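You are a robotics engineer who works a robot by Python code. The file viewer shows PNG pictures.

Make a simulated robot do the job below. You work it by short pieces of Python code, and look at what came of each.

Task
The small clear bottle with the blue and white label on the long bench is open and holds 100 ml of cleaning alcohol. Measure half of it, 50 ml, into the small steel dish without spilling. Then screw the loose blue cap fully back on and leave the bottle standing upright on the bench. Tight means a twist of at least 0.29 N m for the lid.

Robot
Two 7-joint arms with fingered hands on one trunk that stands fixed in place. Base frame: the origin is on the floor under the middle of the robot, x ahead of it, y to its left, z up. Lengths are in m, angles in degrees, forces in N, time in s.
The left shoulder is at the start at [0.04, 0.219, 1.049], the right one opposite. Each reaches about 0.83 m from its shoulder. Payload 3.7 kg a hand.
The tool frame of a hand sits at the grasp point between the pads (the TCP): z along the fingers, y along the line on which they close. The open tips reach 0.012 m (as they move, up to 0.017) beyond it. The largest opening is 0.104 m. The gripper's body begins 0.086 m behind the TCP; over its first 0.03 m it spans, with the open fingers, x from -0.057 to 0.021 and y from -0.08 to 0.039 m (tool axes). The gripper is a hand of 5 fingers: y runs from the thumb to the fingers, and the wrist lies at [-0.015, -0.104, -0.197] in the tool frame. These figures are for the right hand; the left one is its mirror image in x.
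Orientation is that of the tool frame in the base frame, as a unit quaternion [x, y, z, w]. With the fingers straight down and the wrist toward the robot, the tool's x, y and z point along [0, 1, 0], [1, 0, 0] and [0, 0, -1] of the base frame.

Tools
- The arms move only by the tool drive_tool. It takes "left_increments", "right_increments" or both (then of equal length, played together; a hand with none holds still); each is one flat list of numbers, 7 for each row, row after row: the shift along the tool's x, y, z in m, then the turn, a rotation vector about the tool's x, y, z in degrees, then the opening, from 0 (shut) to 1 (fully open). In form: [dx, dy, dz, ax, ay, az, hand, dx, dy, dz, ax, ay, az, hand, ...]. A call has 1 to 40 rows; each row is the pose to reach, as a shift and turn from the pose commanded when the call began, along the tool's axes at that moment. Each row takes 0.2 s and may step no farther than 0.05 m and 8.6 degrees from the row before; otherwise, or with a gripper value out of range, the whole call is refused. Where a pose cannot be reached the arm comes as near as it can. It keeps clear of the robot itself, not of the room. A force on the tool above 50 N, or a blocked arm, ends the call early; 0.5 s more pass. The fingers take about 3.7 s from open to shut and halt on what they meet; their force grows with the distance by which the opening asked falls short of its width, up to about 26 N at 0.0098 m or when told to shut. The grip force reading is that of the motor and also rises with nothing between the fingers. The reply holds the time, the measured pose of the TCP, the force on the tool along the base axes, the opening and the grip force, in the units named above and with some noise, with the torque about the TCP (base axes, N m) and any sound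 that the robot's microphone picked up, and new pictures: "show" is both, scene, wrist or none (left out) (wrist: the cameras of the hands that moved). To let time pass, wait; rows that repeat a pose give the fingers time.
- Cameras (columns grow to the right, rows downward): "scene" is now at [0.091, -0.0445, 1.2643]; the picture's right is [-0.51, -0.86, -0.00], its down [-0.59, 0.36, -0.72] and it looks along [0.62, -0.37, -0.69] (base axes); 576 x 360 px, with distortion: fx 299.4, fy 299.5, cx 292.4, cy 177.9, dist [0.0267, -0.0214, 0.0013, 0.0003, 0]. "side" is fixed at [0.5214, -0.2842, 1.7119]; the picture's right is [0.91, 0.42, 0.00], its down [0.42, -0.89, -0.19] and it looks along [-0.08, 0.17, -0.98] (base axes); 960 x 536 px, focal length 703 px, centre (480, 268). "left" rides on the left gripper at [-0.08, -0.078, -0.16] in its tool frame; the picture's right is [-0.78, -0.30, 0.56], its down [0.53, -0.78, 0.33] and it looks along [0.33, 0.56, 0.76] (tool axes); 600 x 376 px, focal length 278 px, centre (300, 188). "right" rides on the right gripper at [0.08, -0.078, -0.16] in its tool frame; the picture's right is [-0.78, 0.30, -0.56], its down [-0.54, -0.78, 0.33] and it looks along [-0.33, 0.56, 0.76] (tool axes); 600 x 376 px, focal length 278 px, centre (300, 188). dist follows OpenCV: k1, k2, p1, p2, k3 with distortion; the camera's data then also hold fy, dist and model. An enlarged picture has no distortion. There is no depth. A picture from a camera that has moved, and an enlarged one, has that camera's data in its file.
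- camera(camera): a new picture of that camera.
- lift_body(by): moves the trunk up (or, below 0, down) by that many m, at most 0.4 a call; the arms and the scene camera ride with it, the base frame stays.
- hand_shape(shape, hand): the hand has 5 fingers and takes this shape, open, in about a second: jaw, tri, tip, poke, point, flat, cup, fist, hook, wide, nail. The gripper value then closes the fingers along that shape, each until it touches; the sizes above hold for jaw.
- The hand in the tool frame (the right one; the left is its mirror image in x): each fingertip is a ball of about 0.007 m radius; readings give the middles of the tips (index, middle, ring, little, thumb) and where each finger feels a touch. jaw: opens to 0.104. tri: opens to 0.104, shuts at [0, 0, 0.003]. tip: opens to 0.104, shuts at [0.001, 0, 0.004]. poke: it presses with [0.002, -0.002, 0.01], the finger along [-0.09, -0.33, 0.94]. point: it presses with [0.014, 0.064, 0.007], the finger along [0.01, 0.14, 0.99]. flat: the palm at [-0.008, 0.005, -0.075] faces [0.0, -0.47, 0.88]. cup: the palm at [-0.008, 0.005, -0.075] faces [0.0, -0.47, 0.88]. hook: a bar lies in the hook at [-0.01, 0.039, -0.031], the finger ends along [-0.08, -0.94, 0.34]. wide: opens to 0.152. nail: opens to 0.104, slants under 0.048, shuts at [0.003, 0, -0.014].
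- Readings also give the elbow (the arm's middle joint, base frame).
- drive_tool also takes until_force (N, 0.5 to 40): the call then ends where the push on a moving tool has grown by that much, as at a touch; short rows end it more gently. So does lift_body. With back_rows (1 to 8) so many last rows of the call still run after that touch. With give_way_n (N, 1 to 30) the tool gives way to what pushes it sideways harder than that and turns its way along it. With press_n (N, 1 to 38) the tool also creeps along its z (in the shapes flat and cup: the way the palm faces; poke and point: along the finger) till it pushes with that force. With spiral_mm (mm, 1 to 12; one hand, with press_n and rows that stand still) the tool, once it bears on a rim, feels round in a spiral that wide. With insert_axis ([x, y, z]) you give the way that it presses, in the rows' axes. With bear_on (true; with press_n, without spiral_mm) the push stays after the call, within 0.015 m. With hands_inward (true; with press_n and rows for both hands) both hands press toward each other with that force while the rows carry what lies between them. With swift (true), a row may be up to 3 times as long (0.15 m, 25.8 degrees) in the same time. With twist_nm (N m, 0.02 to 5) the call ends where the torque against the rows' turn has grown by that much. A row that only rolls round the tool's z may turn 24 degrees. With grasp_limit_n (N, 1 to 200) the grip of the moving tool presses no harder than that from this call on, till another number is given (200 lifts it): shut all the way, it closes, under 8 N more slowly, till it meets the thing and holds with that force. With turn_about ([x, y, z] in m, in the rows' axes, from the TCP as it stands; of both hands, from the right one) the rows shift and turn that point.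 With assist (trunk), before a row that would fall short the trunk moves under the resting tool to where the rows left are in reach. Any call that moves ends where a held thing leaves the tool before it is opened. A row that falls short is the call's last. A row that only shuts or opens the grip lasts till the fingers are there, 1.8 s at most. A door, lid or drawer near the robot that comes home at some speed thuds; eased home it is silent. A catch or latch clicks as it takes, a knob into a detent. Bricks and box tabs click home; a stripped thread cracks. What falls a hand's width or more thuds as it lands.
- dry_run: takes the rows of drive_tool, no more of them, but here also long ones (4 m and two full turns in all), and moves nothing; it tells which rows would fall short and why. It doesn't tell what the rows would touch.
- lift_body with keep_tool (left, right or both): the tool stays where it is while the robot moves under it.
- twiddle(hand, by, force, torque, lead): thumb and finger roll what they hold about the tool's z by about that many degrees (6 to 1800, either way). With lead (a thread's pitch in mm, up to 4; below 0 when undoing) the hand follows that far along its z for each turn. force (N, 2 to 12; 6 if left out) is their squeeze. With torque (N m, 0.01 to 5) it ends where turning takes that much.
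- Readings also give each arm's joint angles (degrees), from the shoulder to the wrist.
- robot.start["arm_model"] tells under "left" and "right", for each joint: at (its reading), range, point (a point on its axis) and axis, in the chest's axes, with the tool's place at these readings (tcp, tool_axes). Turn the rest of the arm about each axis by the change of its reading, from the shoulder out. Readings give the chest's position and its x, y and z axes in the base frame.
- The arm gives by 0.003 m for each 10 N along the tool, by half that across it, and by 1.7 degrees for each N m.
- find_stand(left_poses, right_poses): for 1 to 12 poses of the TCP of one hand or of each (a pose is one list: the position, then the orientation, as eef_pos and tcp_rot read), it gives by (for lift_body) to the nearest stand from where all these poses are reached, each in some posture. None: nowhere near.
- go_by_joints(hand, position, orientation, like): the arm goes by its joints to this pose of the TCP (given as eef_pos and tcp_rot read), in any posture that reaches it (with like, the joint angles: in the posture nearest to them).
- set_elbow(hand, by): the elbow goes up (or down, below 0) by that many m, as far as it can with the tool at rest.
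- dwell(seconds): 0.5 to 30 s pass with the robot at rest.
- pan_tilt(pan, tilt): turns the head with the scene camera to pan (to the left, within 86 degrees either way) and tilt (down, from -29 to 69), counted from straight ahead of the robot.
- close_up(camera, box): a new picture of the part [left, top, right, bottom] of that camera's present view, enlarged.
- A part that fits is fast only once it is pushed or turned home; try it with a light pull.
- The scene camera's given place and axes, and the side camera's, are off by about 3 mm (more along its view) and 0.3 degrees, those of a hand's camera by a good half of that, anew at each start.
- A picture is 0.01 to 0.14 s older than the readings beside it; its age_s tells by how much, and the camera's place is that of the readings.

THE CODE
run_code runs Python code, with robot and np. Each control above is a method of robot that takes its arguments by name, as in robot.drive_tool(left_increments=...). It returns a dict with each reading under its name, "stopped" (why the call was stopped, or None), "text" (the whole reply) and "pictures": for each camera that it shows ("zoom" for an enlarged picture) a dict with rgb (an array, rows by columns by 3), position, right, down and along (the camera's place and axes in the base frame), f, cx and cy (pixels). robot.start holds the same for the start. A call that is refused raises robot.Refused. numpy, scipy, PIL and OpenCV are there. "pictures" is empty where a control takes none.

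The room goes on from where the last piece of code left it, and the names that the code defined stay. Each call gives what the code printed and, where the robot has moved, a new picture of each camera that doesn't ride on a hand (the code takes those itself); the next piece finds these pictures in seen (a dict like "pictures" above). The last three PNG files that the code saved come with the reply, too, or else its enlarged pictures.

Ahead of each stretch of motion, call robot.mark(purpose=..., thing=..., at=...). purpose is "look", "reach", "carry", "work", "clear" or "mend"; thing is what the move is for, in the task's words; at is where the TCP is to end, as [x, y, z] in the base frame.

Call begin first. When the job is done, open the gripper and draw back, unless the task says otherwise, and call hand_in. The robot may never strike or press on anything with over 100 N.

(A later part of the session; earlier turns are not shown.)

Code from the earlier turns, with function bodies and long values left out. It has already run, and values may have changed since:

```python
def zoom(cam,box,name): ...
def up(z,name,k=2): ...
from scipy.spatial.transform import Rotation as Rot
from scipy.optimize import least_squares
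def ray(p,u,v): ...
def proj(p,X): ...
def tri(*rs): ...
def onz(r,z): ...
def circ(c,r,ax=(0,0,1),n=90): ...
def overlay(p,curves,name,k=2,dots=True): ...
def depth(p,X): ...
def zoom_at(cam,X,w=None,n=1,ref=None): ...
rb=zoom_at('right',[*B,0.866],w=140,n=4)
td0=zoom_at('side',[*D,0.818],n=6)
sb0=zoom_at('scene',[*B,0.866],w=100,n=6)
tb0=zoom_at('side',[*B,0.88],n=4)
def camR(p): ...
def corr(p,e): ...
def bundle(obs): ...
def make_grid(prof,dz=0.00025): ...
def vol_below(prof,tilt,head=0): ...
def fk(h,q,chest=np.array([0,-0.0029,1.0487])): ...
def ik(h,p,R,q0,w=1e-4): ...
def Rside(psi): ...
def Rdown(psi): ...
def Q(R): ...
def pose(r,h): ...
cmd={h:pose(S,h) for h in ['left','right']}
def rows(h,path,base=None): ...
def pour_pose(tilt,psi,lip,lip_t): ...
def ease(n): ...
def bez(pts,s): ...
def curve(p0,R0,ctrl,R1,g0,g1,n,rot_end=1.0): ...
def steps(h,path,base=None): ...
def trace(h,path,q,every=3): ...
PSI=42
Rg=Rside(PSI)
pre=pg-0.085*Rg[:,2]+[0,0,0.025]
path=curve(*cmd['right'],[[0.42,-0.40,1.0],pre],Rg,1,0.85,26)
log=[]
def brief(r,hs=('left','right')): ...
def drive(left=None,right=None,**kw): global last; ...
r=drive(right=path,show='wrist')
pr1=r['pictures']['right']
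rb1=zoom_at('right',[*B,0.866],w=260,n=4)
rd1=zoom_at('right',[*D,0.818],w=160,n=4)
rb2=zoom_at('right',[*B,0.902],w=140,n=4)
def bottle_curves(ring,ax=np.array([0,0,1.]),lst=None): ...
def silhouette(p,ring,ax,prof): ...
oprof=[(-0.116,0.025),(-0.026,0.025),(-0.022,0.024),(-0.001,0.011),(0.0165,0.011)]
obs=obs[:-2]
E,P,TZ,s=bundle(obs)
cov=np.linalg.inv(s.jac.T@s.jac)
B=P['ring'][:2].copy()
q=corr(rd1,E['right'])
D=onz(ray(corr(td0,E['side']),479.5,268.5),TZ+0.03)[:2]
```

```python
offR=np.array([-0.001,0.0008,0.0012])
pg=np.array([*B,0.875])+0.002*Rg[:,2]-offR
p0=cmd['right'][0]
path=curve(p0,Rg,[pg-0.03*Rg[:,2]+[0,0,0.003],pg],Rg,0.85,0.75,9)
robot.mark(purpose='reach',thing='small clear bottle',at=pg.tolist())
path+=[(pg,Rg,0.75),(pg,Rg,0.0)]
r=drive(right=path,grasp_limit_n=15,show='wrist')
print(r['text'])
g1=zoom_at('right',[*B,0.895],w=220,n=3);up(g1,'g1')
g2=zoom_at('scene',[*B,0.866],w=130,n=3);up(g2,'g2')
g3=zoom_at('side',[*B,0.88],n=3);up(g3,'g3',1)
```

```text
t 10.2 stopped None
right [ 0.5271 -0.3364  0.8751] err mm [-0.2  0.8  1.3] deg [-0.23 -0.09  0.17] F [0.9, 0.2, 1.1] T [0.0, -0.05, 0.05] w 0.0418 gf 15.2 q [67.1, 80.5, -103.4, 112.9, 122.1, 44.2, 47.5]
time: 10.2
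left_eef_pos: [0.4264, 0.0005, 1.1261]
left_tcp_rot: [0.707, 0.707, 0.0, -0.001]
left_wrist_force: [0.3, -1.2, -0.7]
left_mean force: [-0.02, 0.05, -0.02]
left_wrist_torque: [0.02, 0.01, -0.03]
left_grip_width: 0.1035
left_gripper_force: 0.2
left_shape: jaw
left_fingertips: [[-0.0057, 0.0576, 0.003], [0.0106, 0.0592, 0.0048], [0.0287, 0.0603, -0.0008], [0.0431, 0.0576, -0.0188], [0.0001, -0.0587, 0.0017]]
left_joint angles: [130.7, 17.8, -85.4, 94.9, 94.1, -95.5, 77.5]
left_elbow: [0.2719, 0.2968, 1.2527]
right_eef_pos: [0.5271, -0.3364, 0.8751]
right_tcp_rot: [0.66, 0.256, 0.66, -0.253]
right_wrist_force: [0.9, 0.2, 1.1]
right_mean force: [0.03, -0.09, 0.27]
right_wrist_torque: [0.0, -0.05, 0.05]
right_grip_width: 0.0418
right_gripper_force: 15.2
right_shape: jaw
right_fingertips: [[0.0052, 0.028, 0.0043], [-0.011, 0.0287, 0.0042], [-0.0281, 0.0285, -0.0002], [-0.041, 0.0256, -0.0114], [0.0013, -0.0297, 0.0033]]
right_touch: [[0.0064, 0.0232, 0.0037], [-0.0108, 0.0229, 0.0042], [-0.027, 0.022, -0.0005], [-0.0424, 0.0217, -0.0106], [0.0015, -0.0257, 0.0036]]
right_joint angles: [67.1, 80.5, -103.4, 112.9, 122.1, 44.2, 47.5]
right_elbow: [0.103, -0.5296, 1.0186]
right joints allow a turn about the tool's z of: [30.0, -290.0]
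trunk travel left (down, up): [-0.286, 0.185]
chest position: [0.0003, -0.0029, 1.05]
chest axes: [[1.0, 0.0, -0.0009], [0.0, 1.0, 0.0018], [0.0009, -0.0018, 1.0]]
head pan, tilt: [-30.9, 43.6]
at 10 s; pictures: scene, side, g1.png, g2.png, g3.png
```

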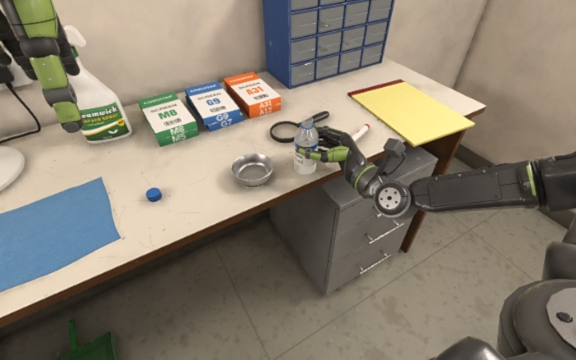

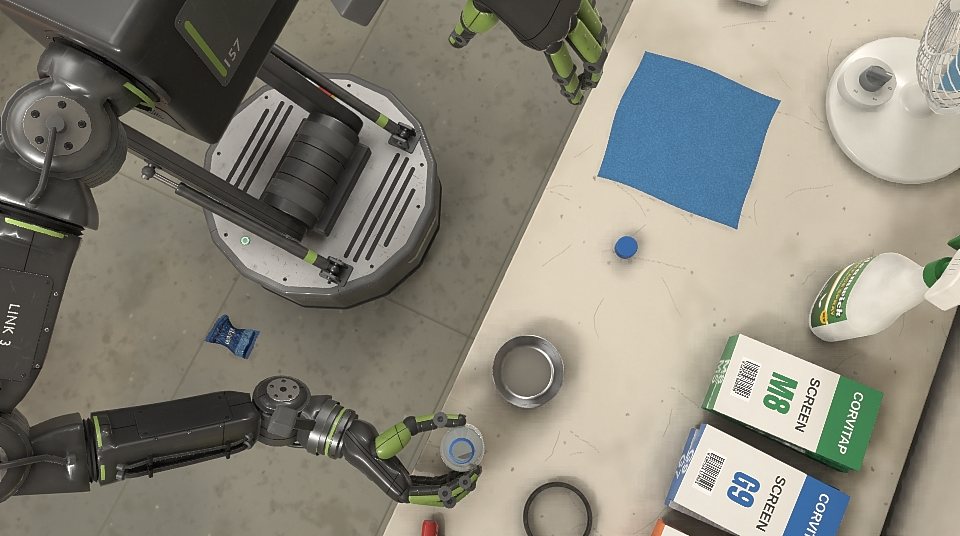

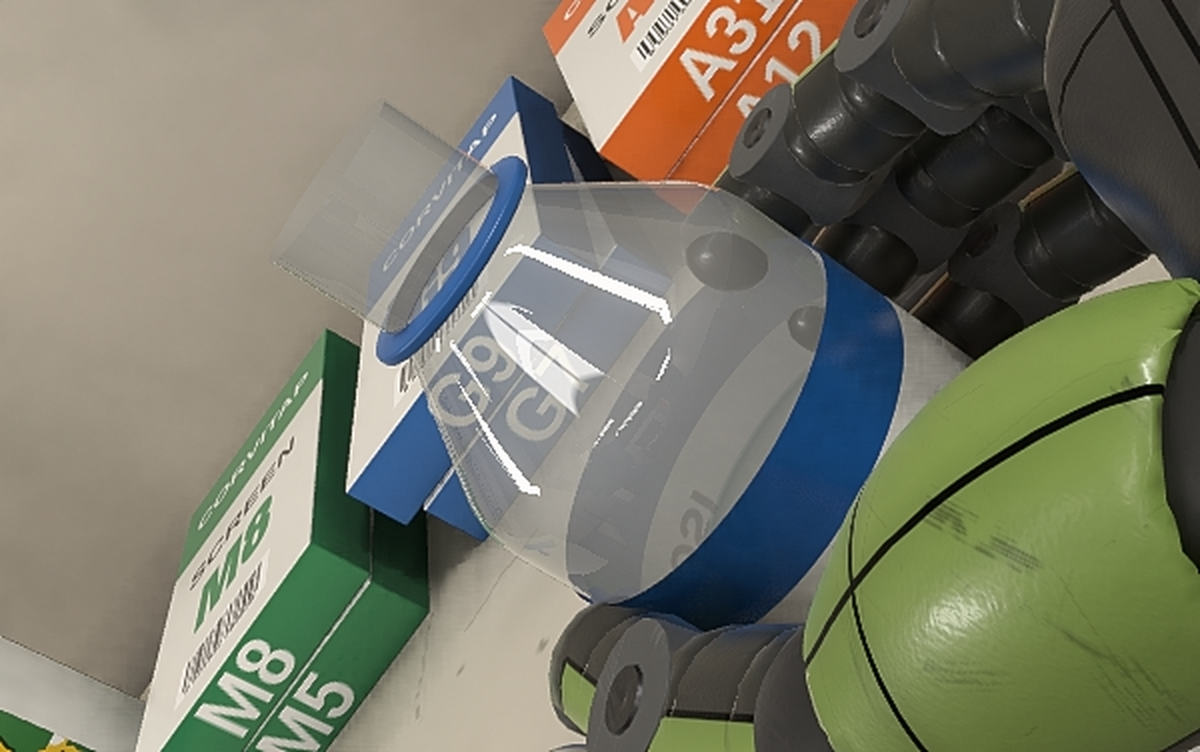

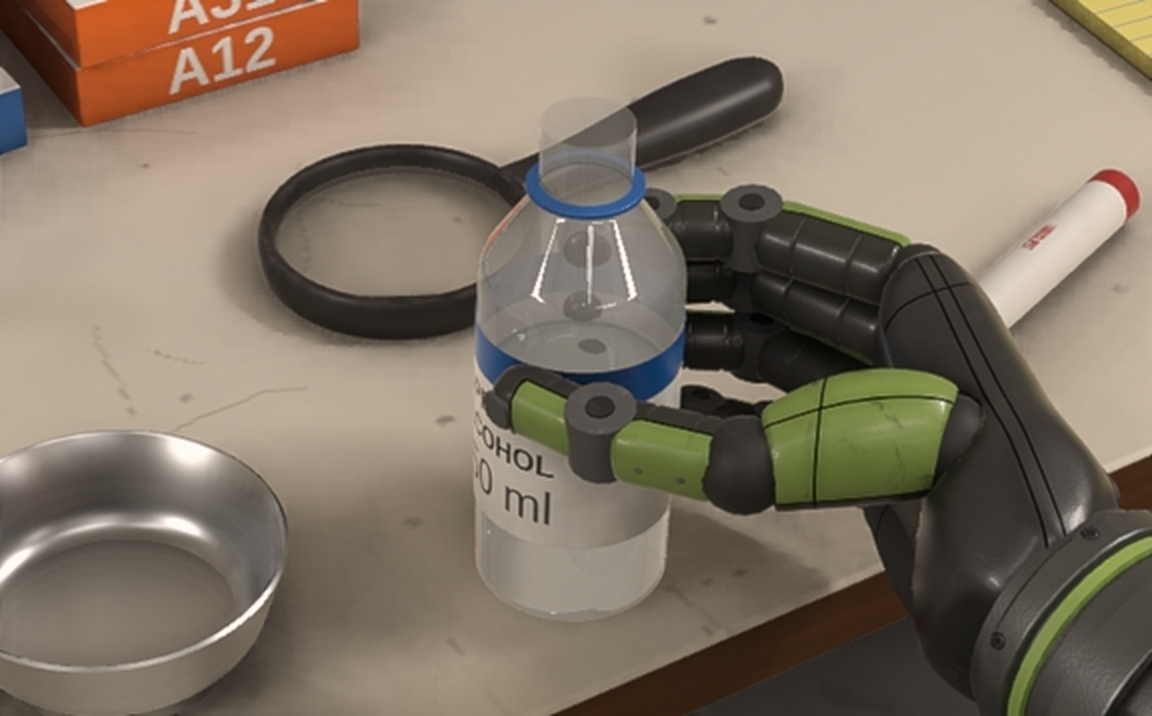

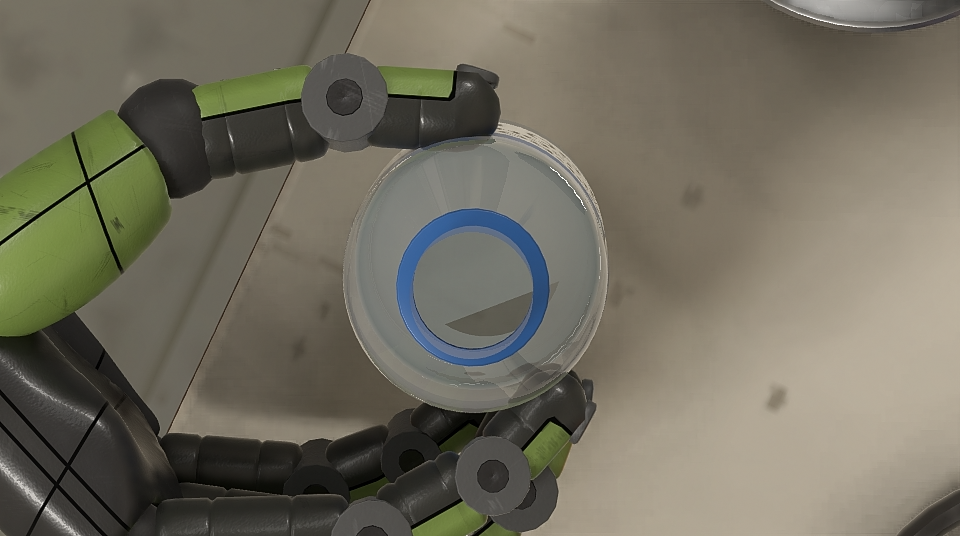

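```python
from scipy.ndimage import map_coordinates,gaussian_filter
def blueness(p):
    a=p['rgb'].astype(float);return gaussian_filter((a[...,2]-a[...,0])/(a.sum(2)+30),0.7)
def edge_obs(p,pts,outward,rng=6,thr=0.03):
    # pts 3D, outward 3D dirs pointing from blue to not blue
    b=blueness(p);uv=proj(p,pts);t=np.gradient(uv,axis=0);n=np.c_[t[:,1],-t[:,0]];n/=np.linalg.norm(n,axis=1)[:,None]
    sg=np.sign(((proj(p,pts+outward*0.001)-uv)*n).sum(1));n*=sg[:,None]
    ss=np.arange(-rng,rng+.01,.25);out=[]
    for i in range(len(pts)):
        xy=uv[i]+np.outer(ss,n[i])-0.5
        if xy.min()<1 or xy[:,0].max()>b.shape[1]-2 or xy[:,1].max()>b.shape[0]-2:continue
        v=map_coordinates(b,[xy[:,1],xy[:,0]],order=1);g=-np.gradient(v,ss);g=gaussian_filter(g,2);j=g.argmax()
        if g[j]>thr and 2<j<len(ss)-3: out.append((i,uv[i]+ss[j]*n[i],n[i]))
    return out
def frame(ax):
    ax=ax/np.linalg.norm(ax);a=np.cross(ax,[1,0,0]);a/=np.linalg.norm(a);return np.c_[a,np.cross(ax,a),ax]
def fit_bottle(pics,ring,ax,rngs=(10,5,3)):
    th=np.linspace(0,2*np.pi,120);cs=np.c_[np.cos(th),np.sin(th),0*th]
    for rng in rngs:
        F=frame(ax);O=[]
        for p in pics:
            v=F.T@(p['position']-ring);v/=np.linalg.norm(v);face=cs@v
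            for dz,rr,o in [(-0.0352,0.0253,1),(-0.047,0.0253,-1)]:
                L=cs*rr+[0,0,dz]
                for i,uv,n in edge_obs(p,ring+L@F.T,np.tile(ax*o,(120,1)),rng):
                    if face[i]>0.3:O.append((p,L[i],uv,n))
            # torus outer contour
            tang=np.c_[-cs[:,1],cs[:,0],0*th];nn=np.cross(tang,v);nn/=np.linalg.norm(nn,axis=1)[:,None];nn*=np.sign((nn*cs).sum(1))[:,None]
            L=cs*0.0128+nn*0.0013
            for i,uv,n in edge_obs(p,ring+L@F.T,nn@F.T,rng):
                if face[i]>-0.3:O.append((p,L[i],uv,n))
        def res(x):
            R=Rot.from_rotvec(F@[x[3],x[4],0]).as_matrix()@F
            return np.r_[[(proj(p,ring+x[:3]+R@L)[0]-uv)@n for p,L,uv,n in O],x[:3]/0.005,x[3:]/0.05]
        s=least_squares(res,np.zeros(5),loss='cauchy',f_scale=1,x_scale=0.001)
        ring=ring+s.x[:3];ax=Rot.from_rotvec(F@[s.x[3],s.x[4],0]).apply(ax)
    return ring,ax,len(O),np.median(np.abs(s.fun))
pm,Rm=pose(last,'right')
print('before',fit_bottle([corr(rb2,E['right'])],P['ring'],np.array([0,0,1.])))
for pics in ([corr(g1,E['right'])],[corr(g2,E['scene']),corr(g3,E['side'])],[corr(g1,E['right']),corr(g2,E['scene']),corr(g3,E['side'])]):
    ring,ax,n,e=fit_bottle(pics,P['ring'],np.array([0,0,1.]));print(ring,ax,n,e,'tool',Rm.T@(ring-pm),Rm.T@ax)
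ring_t,ax_t=Rm.T@(ring-pm),Rm.T@ax
q=corr(g1,E['right']);overlay(q,bottle_curves(ring,ax),'o1')
q=corr(g2,E['scene']);overlay(q,bottle_curves(ring,ax),'o2')
```

```text
before (array([ 0.52  , -0.34  ,  0.9184]), array([-0.0086, -0.0015,  1.    ]), 145, np.float64(0.07653010926907597))
[ 0.5215 -0.34    0.9181] [ 0.0025 -0.0182  0.9998] 141 0.11917214613476598 tool [ 0.043  -0.0009 -0.0067] [ 0.9997  0.0191 -0.0119]
[ 0.5257 -0.3381  0.9166] [ 0.0383 -0.0421  0.9984] 251 0.2533755681779946 tool [ 0.0415  0.0005 -0.0023] [ 0.9981  0.0608 -0.0014]
[ 0.5257 -0.3382  0.9159] [ 0.102  -0.0003  0.9948] 335 0.3733329075920071 tool [ 0.0408  0.0005 -0.0023] [0.9946 0.0727 0.0739]
at 10 s; pictures: o1.png, o2.png
```

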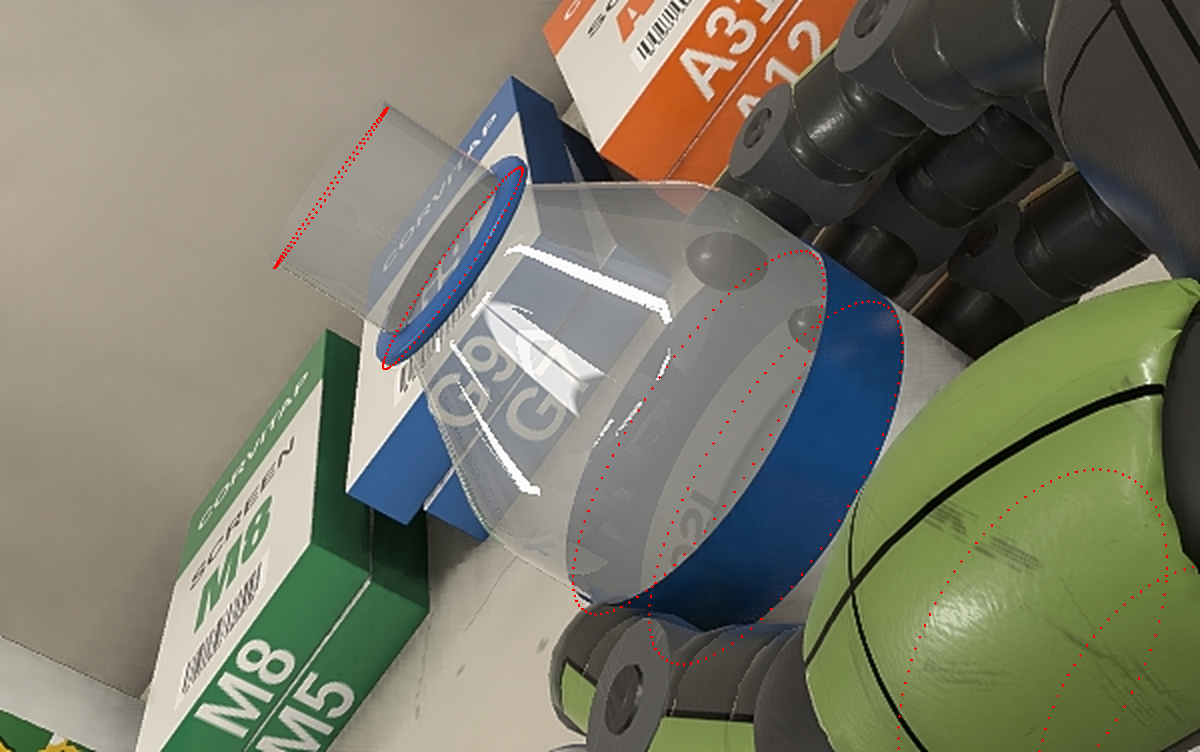

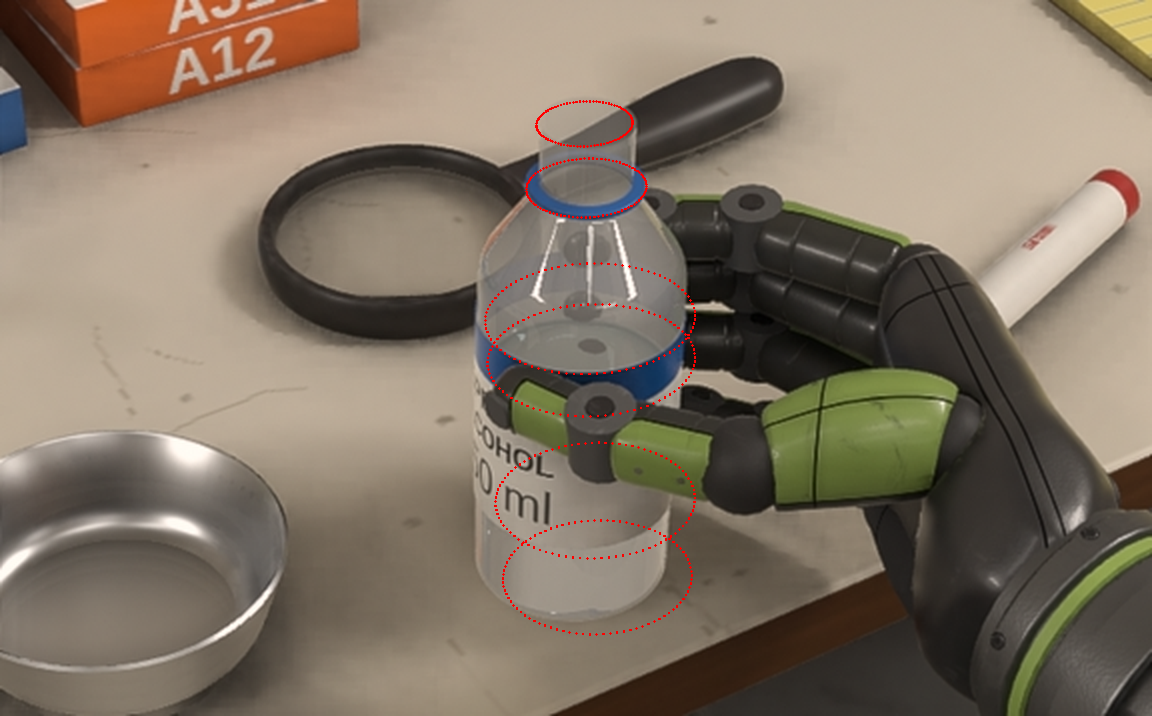

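```python
def blueness(p):
    a=p['rgb'].astype(float);return -gaussian_filter(a[...,0],0.5)/255
dims=np.array([-0.0352,-0.047,0.0253,0.0128,0.0013])
th=np.linspace(0,2*np.pi,160);CS=np.c_[np.cos(th),np.sin(th),0*th]
def isblue(p,uv):
    a=p['rgb'];x,y=int(uv[0]),int(uv[1])
    if not(0<=x<a.shape[1] and 0<=y<a.shape[0]):return False
    c=a[y,x].astype(float);return c[2]>1.7*c[0]+8
def model(dims,v):
    tang=np.c_[-CS[:,1],CS[:,0],0*th];nn=np.cross(tang,v);nn/=np.linalg.norm(nn,axis=1)[:,None];nn*=np.sign((nn*CS).sum(1))[:,None]
    Z=np.tile([0,0,1.],(len(th),1))
    return [(CS*dims[2]+[0,0,dims[0]],Z),(CS*dims[2]+[0,0,dims[1]],-Z),(CS*dims[3]+nn*dims[4],nn)]
def collect(pics,ring,ax,rng):
    F=frame(ax);O=[]
    for p in pics:
        v=F.T@(p['position']-ring);v/=np.linalg.norm(v);face=CS@v
        for k,(L,o) in enumerate(model(dims,v)):
            e=[(i,uv,n) for i,uv,n in edge_obs(p,ring+L@F.T,o@F.T,rng,0.03) if (k==2 or face[i]>0.25) and isblue(p,uv-2.5*n) and not isblue(p,uv+3*n) and p['rgb'][int(np.clip((uv+3*n)[1],0,p['rgb'].shape[0]-1)),int(np.clip((uv+3*n)[0],0,p['rgb'].shape[1]-1)),0]>70]
            if e:O.append((p,v,k,np.array([x[0] for x in e]),np.array([x[1] for x in e]),np.array([x[2] for x in e])))
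    return O
def resid(O,ring,F,dims):
    return np.concatenate([((proj(p,ring+model(dims,v)[k][0][I]@F.T)-UV)*N).sum(1) for p,v,k,I,UV,N in O])
def fit_bottle(pics,ring,ax,rngs=(10,5,3)):
    for rng in rngs:
        F=frame(ax);O=collect(pics,ring,ax,rng)
        s=least_squares(lambda x:np.r_[resid(O,ring+x[:3],Rot.from_rotvec(F@[x[3],x[4],0]).as_matrix()@F,dims),x[:3]/0.005,x[3:]/0.05],np.zeros(5),loss='soft_l1',f_scale=0.5,x_scale=0.001)
        ring=ring+s.x[:3];ax=Rot.from_rotvec(F@[s.x[3],s.x[4],0]).apply(ax)
    return ring,ax,len(s.fun),np.median(np.abs(s.fun)).round(3)
UPZ=np.array([0,0,1.])
before=[corr(rb2,E['right']),corr(rb,E['right']),corr(sb0,E['scene']),corr(tb0,E['side'])]
O=collect(before,P['ring'],UPZ,4)
s=least_squares(lambda x:resid(O,P['ring']+x[:3],frame(UPZ),dims+x[3:]),np.zeros(8),loss='soft_l1',f_scale=.5,x_scale=.001)
print(s.x*1000,np.median(abs(s.fun)),len(s.fun));dims=dims+s.x[3:];ring0=P['ring']+s.x[:3]
for pics in ([before[0]],[before[1]],before[2:],before):print('before',fit_bottle(pics,ring0,UPZ))
for pics in ([corr(g1,E['right'])],[corr(g2,E['scene']),corr(g3,E['side'])],[corr(g1,E['right']),corr(g2,E['scene']),corr(g3,E['side'])]):
    ring,ax,n,e=fit_bottle(pics,ring0,UPZ);print(ring,ax,n,e,'tool',Rm.T@(ring-pm),Rm.T@ax)
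ring_t,ax_t=Rm.T@(ring-pm),Rm.T@ax
q=corr(g1,E['right']);overlay(q,bottle_curves(ring,ax),'o1')
q=corr(g2,E['scene']);overlay(q,bottle_curves(ring,ax),'o2')
```

```text
[-0.0487 -0.0159  0.1577 -0.5721 -0.8455 -0.0942  0.2575 -0.3035] 0.2037024282007996 720
before (array([ 0.525 , -0.3379,  0.9164]), array([0.012 , 0.005 , 0.9999]), 199, np.float64(0.035))
before (array([ 0.5242, -0.3378,  0.9172]), array([-0.0047, -0.0015,  1.    ]), 200, np.float64(0.016))
before (array([ 0.5248, -0.3377,  0.9165]), array([-0.0059,  0.0038,  1.    ]), 342, np.float64(0.017))
before (array([ 0.5248, -0.3377,  0.9165]), array([0.0002, 0.0033, 1.    ]), 736, np.float64(0.248))
[ 0.5252 -0.339   0.9167] [ 0.0205 -0.0097  0.9997] 179 0.03 tool [ 0.0415  0.0009 -0.0032] [0.9997 0.0249 0.0072]
[ 0.5257 -0.3381  0.9167] [ 0.0103 -0.0137  0.9999] 295 0.03 tool [ 0.0416  0.0005 -0.0023] [ 0.9998  0.021  -0.0031]
[ 0.5257 -0.3382  0.9164] [ 0.0257 -0.0257  0.9993] 444 0.236 tool [ 0.0413  0.0005 -0.0023] [0.9992 0.0403 0.0002]
at 10 s; pictures: o1.png, o2.png
```

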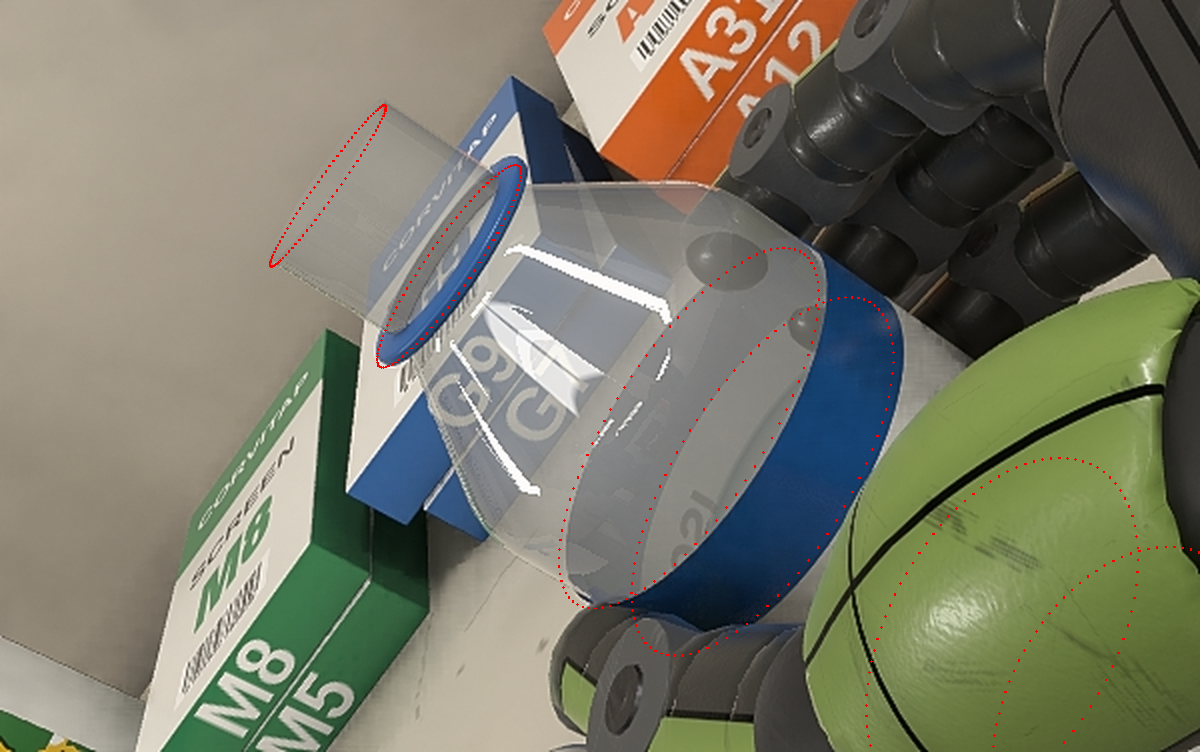

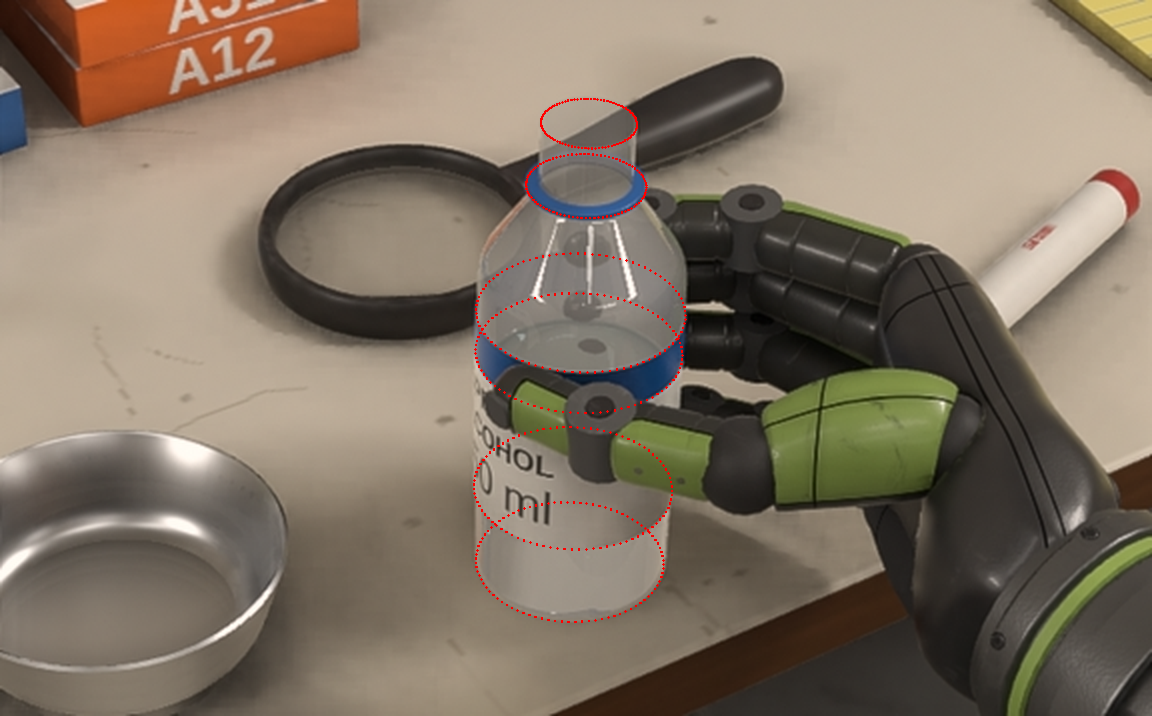

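```python
ring_t=np.array([0.0415,0.0007,-0.0027]);ax_t=np.array([1,0.022,0]);ax_t/=np.linalg.norm(ax_t)
d_t=np.array([0,-0.7985,0.602])
lip_t=ring_t+0.0163*ax_t+0.011*d_t
pd=Rg@d_t;print('pour dir',pd)
RIM=0.831
def lip_at(t):
    z=np.interp(t,[50,60,70,80,86,92],[0.893,0.880,0.869,0.861,0.857,0.855])
    return np.array([*D,z])-0.009*pd
def pp(t):
    p,R=pour_pose(t,PSI,lip_at(t),lip_t);return p-offR,R
Ft=frame(np.array([0,0,1.]))
bpts=np.concatenate([circ(ring_t+ax_t*dz,np.interp(dz,*zip(*oprof)),ax_t,24) for dz in np.linspace(-0.116,0.0163,40)])
thumb=[(np.array([0.0013,-0.0297,0.0033]),0.009),(np.array([0.0,-0.033,-0.024]),0.011),(np.array([0.0,-0.036,-0.06]),0.014),(np.array([0,-0.025,-0.09]),0.022),(np.array([-0.041,0.0256,-0.0114]),0.009),(np.array([-0.045,0.02,-0.08]),0.014)]
rimc=circ([*D,RIM],0.045,n=120)
def clear(p,R):
    W=p+offR+bpts@R.T
    a=np.linalg.norm(W[:,None]-rimc[None],axis=2).min()
    b=min(np.linalg.norm(p+offR+R@c-rimc,axis=1).min()-r for c,r in thumb)
    return round(a,4),round(b,4),round(W[:,2].min()-TZ,4),round(min((p+offR+R@c)[2]-r for c,r in thumb)-TZ,4)
for t in [50,60,70,76,80,84,88,92]:print(t,pp(t)[0],clear(*pp(t)))
p1,R1=pp(70)
p0=cmd['right'][0]
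path=[]
for s_ in ease(28):
    u=np.clip((s_-0.08)/0.92,0,1);t=70*u**1.3
    path.append((bez([p0,p0+[0,0,0.05],p1+[-0.005,-0.005,0.025],p1],s_),pp(t)[1],0))
print(steps('right',path))
for p,R,_ in path[::3]:print(p,clear(p,R))
full=path+[(*pp(t),0) for t in (75,80,85,90,93)]
trace('right',full,last['right_joint angles'],6)
print(robot.dry_run(right_increments=rows('right',full))['text'])
```

```text
pour dir [-0.0869  0.9962  0.    ]
50 [ 0.5673 -0.2817  0.8612] (np.float64(0.0093), np.float64(0.0036), np.float64(-0.0044), np.float64(0.0343))
60 [ 0.5677 -0.2862  0.8573] (np.float64(0.0097), np.float64(-0.0004), np.float64(-0.0002), np.float64(0.0276))
70 [ 0.568  -0.2891  0.856 ] (np.float64(0.0087), np.float64(0.0042), np.float64(0.0084), np.float64(0.0243))
76 [ 0.5681 -0.29    0.8573] (np.float64(0.0089), np.float64(0.0075), np.float64(0.0163), np.float64(0.0246))
80 [ 0.5681 -0.2903  0.8582] (np.float64(0.0091), np.float64(0.0095), np.float64(0.0219), np.float64(0.025))
84 [ 0.5681 -0.2902  0.8596] (np.float64(0.0094), np.float64(0.0113), np.float64(0.0282), np.float64(0.0261))
88 [ 0.5681 -0.2899  0.8616] (np.float64(0.0105), np.float64(0.0132), np.float64(0.0353), np.float64(0.0279))
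92 [ 0.568  -0.2893  0.8643] (np.float64(0.0122), np.float64(0.0151), np.float64(0.0416), np.float64(0.0306))
(np.float64(0.005977784604382947), np.float64(4.587120420914504))
[ 0.5273 -0.3372  0.8743] (np.float64(0.0505), np.float64(0.0649), np.float64(0.0002), np.float64(0.0162))
[ 0.5276 -0.3369  0.8806] (np.float64(0.05), np.float64(0.0687), np.float64(0.0065), np.float64(0.0225))
[ 0.5294 -0.3347  0.8901] (np.float64(0.0495), np.float64(0.0727), np.float64(0.016), np.float64(0.0347))
[ 0.5344 -0.3287  0.8965] (np.float64(0.0501), np.float64(0.0702), np.float64(0.0202), np.float64(0.05))
[ 0.5426 -0.3188  0.8952] (np.float64(0.0484), np.float64(0.0586), np.float64(0.0182), np.float64(0.0587))
[ 0.5521 -0.3074  0.8868] (np.float64(0.0411), np.float64(0.0405), np.float64(0.0126), np.float64(0.0602))
[ 0.5603 -0.2978  0.8751] (np.float64(0.0299), np.float64(0.0221), np.float64(0.008), np.float64(0.0489))
[ 0.5653 -0.292   0.8647] (np.float64(0.0189), np.float64(0.0092), np.float64(0.0067), np.float64(0.0352))
[ 0.5675 -0.2896  0.8582] (np.float64(0.0115), np.float64(0.0044), np.float64(0.0077), np.float64(0.0269))
[ 0.568  -0.2891  0.856 ] (np.float64(0.0087), np.float64(0.0042), np.float64(0.0084), np.float64(0.0243))
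   0 [  67.   80. -103.  112.  122.   44.   48.] 0.0 [ 0.11 -0.53  1.02] [ 0.37 -0.39  0.86]
   6 [  69.   81. -103.  114.  125.   43.   43.] 0.0 [ 0.1  -0.53  1.02] [ 0.37 -0.38  0.88]
   12 [  73.   80. -103.  115.  132.   42.   19.] 0.0 [ 0.11 -0.53  1.02] [ 0.38 -0.37  0.89]
   18 [  76.   74. -106.  114.  136.   45.  -11.] 0.0 [ 0.14 -0.52  1.02] [ 0.4  -0.35  0.89]
   24 [  78.   71. -109.  113.  137.   48.  -31.] 0.0 [ 0.16 -0.51  1.02] [ 0.41 -0.33  0.88]
   30 [  82.   70. -112.  115.  140.   49.  -50.] 0.0 [ 0.16 -0.51  1.03] [ 0.4  -0.32  0.89]
   32 [  84.   70. -114.  116.  142.   50.  -60.] 0.0 [ 0.17 -0.51  1.03] [ 0.4  -0.32  0.9 ]
every row is in reach
right fingertips at the last pose, as now bent (base frame): [[0.586, -0.28, 0.886], [0.588, -0.297, 0.887], [0.586, -0.314, 0.89], [0.576, -0.328, 0.897], [0.551, -0.29, 0.841]]
at 10 s; pictures: scene, side
```

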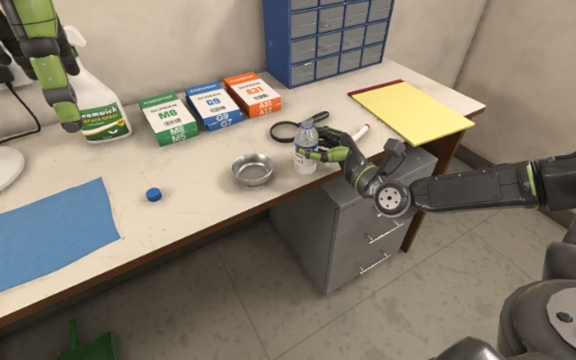

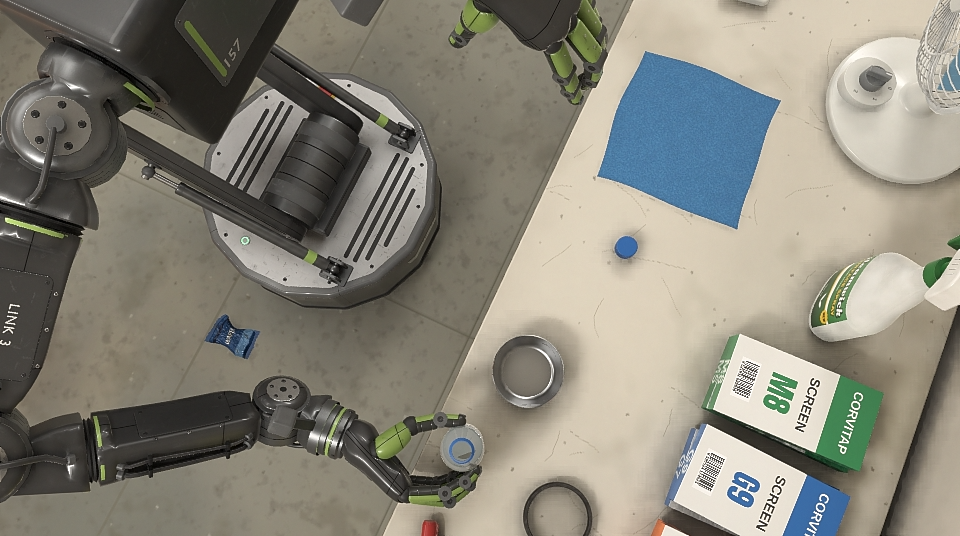

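```python
def lip_at(t):
    z=np.interp(t,[50,60,70,80,86,92],[0.912,0.896,0.880,0.866,0.859,0.854])
    return np.array([*D,z])-0.011*pd
p1,R1=pp(70)
path=[]
for s_ in ease(28):
    u=np.clip((s_-0.08)/0.92,0,1);t=70*u**1.3
    path.append((bez([p0,p0+[0,0,0.045],p1+[-0.005,-0.005,0.022],p1],s_),pp(t)[1],0))
print(np.min([clear(p,R) for p,R,_ in path[4:]],axis=0))
robot.mark(purpose='carry',thing='small clear bottle',at=p1.tolist())
r=drive(right=path)
def look(n=3):
    global v1,v2,v3,v4,ring,ax
    pm,Rm=pose(last,'right');ring=pm+Rm@ring_t;ax=Rm@ax_t
    v1=corr(zoom_at('right',ring-0.02*ax,w=220,n=n),E['right'])
    v2=corr(zoom_at('scene',np.array([*D,0.84])-0.035*pd,w=125,n=n),E['scene'])
    v3=corr(zoom_at('side',np.array([*D,0.85])-0.045*pd,w=280,n=n),E['side'])
    v4=corr(zoom_at('left',np.array([*D,0.84])-0.035*pd,w=170,n=n),E['left'])
    for pics in ([v1],[v2,v3],[v2,v3,v4]):
        try:
            rg,a,k,e=fit_bottle(pics,ring,ax);print(rg,a,k,e,'tilt',np.degrees(np.arccos(a[2])).round(2),'tool',Rm.T@(rg-pm),Rm.T@a)
        except Exception as ex:print(ex)
look()
up(v1,'v1');up(v2,'v2');up(v4,'v4')
```

```text
[0.0198 0.0111 0.0088 0.0248]
t 16.0 stopped None
right [ 0.5679 -0.2904  0.8684] err mm [-0.3  0.7  1.4] deg [ 0.22  0.16 -0.2 ] F [0.5, -0.1, -0.9] T [0.02, -0.02, 0.02] w 0.0407 gf 14.8 q [80.4, 71.8, -109.4, 114.9, 140.0, 47.4, -36.2]
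[ 0.5607 -0.2535  0.8845] [0.2252 0.8965 0.3816] 10 0.073 tilt 67.57 tool [ 0.0406 -0.0007 -0.0046] [0.9528 0.2245 0.2043]
[ 0.5623 -0.2525  0.8833] [-0.0725  0.9287  0.3637] 312 0.239 tilt 68.68 tool [ 0.041  -0.0009 -0.0024] [ 0.9998  0.0178 -0.008 ]
[ 0.5625 -0.2524  0.883 ] [-0.0748  0.9275  0.3662] 473 0.293 tilt 68.52 tool [ 0.041  -0.001  -0.0021] [ 0.9998  0.0185 -0.0116]
at 16 s; pictures: scene, side, v1.png, v2.png, v4.png
```

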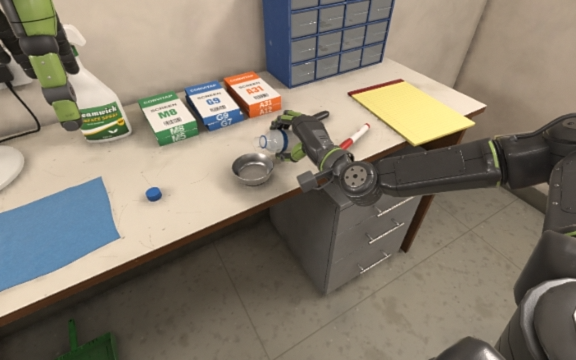

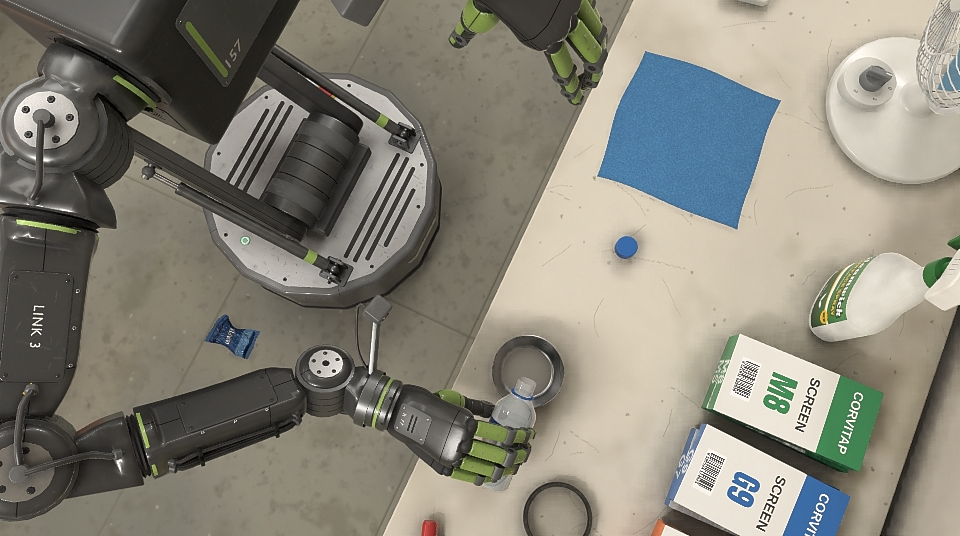

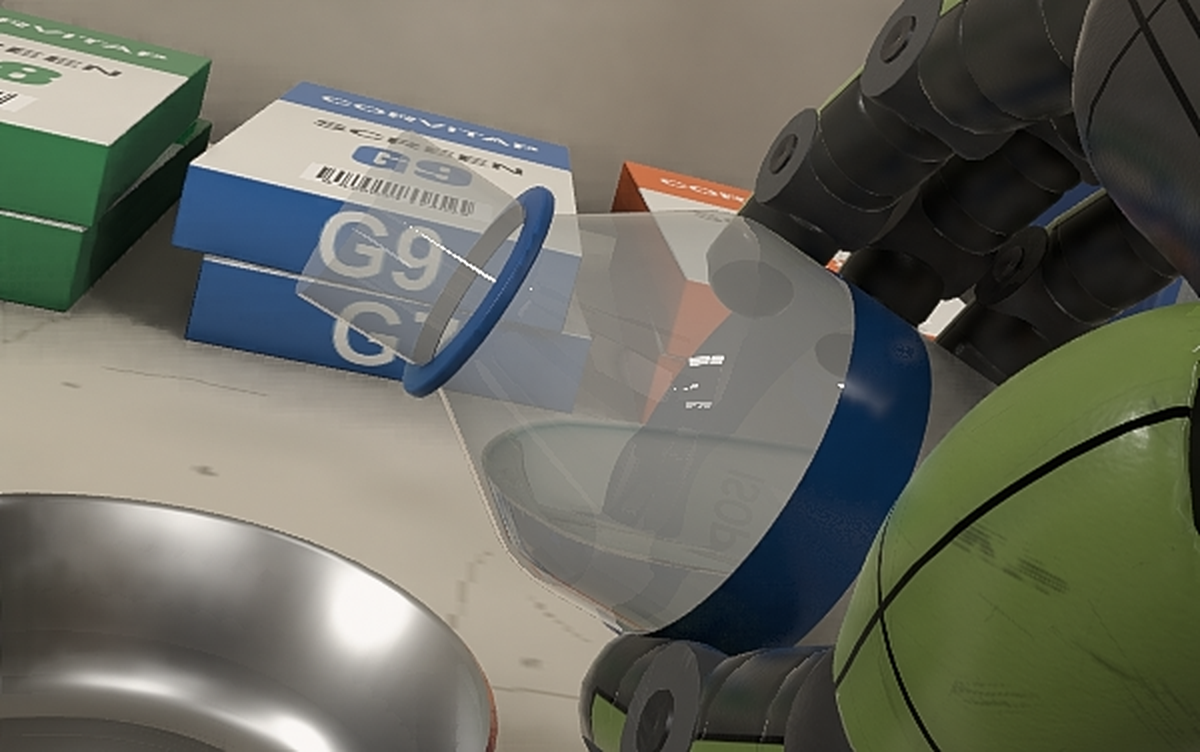

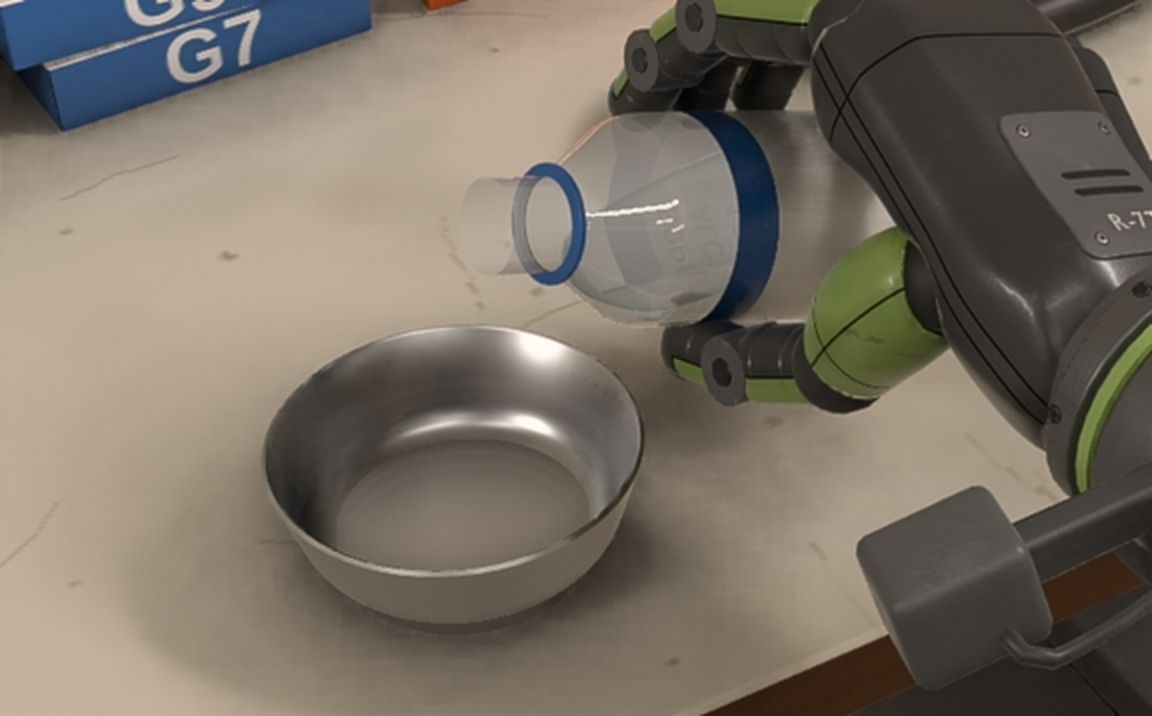

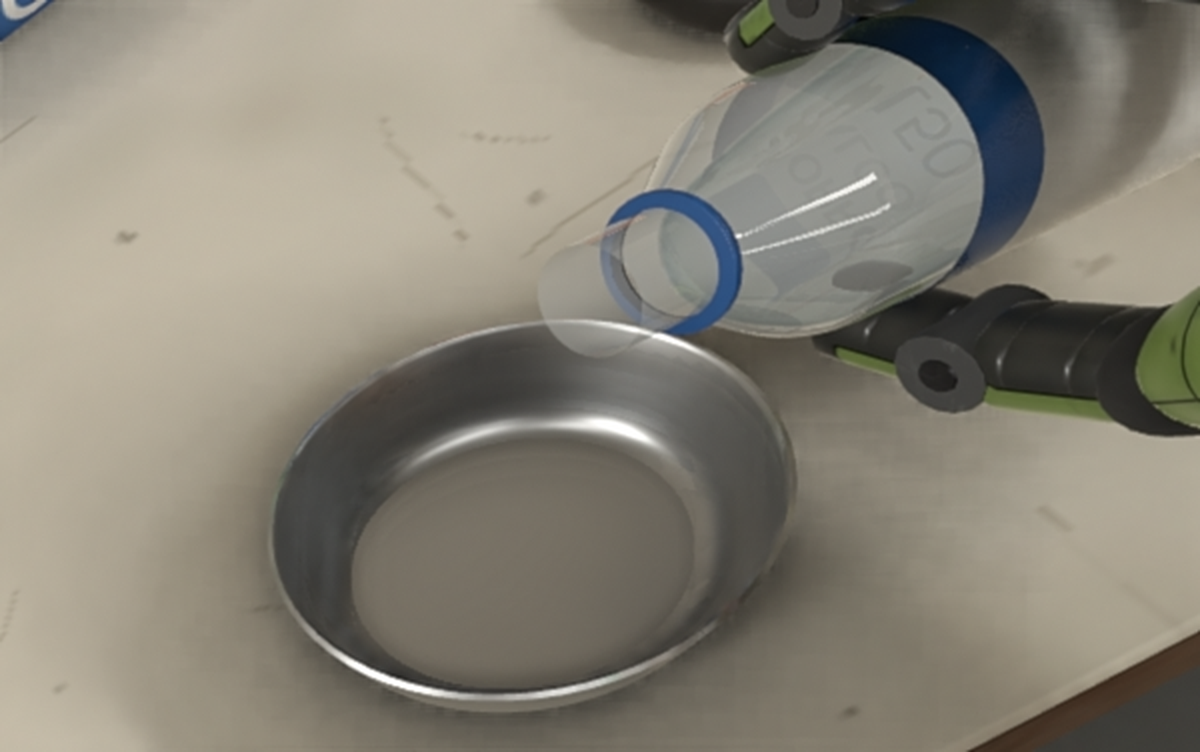

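```python
ring_t=np.array([0.041,-0.0009,-0.0024]);ax_t=np.array([1,0.018,-0.006]);ax_t/=np.linalg.norm(ax_t)
pm,Rm=pose(last,'right')
rg,a,k,e=fit_bottle([v1],pm+Rm@ring_t,Rm@ax_t,(16,8,4,3));print(rg,a,k,e,np.degrees(np.arccos(a[2])),Rm.T@(rg-pm),Rm.T@a)
# inner profile, z from the ring
iprof=[(-0.1122,0.0238),(-0.026,0.0238),(-0.022,0.0232),(-0.0005,0.0102),(0.0163,0.0102)]
def vol_at(prof,cz,lvl):
    zs,rs,dz=make_grid(prof);sn=max(np.sqrt(1-cz**2),1e-6)
    x0=np.clip((zs*cz-lvl)/sn/rs,-1,1)
    return float((rs**2*(np.arccos(x0)-x0*np.sqrt(1-x0**2))).sum()*dz*1e6)
from scipy.optimize import brentq
def level(prof,cz,V):return brentq(lambda l:vol_at(prof,cz,l)-V,-0.15,0.05)
def outline(rg,a,lvl,prof=iprof,n=260):
    zs=np.linspace(prof[0][0],prof[-1][0],n);rs=np.interp(zs,*zip(*prof));sn=np.sqrt(1-a[2]**2)
    dn=-(UPZ-a*a[2])/sn;sd=np.cross(a,dn);x=(zs*a[2]-lvl)/sn;ok=abs(x)<rs
    y=np.sqrt(np.maximum(rs**2-x**2,0))
    return np.concatenate([(rg+np.outer(zs,a)+np.outer(x,dn)+sg*np.outer(y,sd))[ok] for sg in(1,-1)])
l=level(iprof,a[2],100);print(l)
zz=corr(zoom_at('right',rg-0.022*a-[0,0,0.006],w=130,n=4),E['right'])
overlay(zz,[outline(rg,a,l)]+silhouette(zz,rg,a,iprof),'o1');up(zz,'o2')
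up(v3,'v3',1)
for t in range(78,92):
    c=np.cos(np.radians(t));print(t,round(vol_at(iprof,c,0.0163*c-0.0102*np.sin(np.radians(t))),1))
```

```text
[ 0.5606 -0.2552  0.8841] [-0.0681  0.9308  0.3591] 159 0.042 68.95380913058331 [ 0.0389 -0.0008 -0.0049] [ 0.9999  0.0166 -0.0015]
-0.019574422863746208
78 118.3
79 112.0
80 105.6
81 99.0
82 92.4
83 85.8
84 79.1
85 72.5
86 66.0
87 59.5
88 53.1
89 46.9
90 40.9
91 35.1
at 16 s; pictures: o1.png, o2.png, v3.png
```

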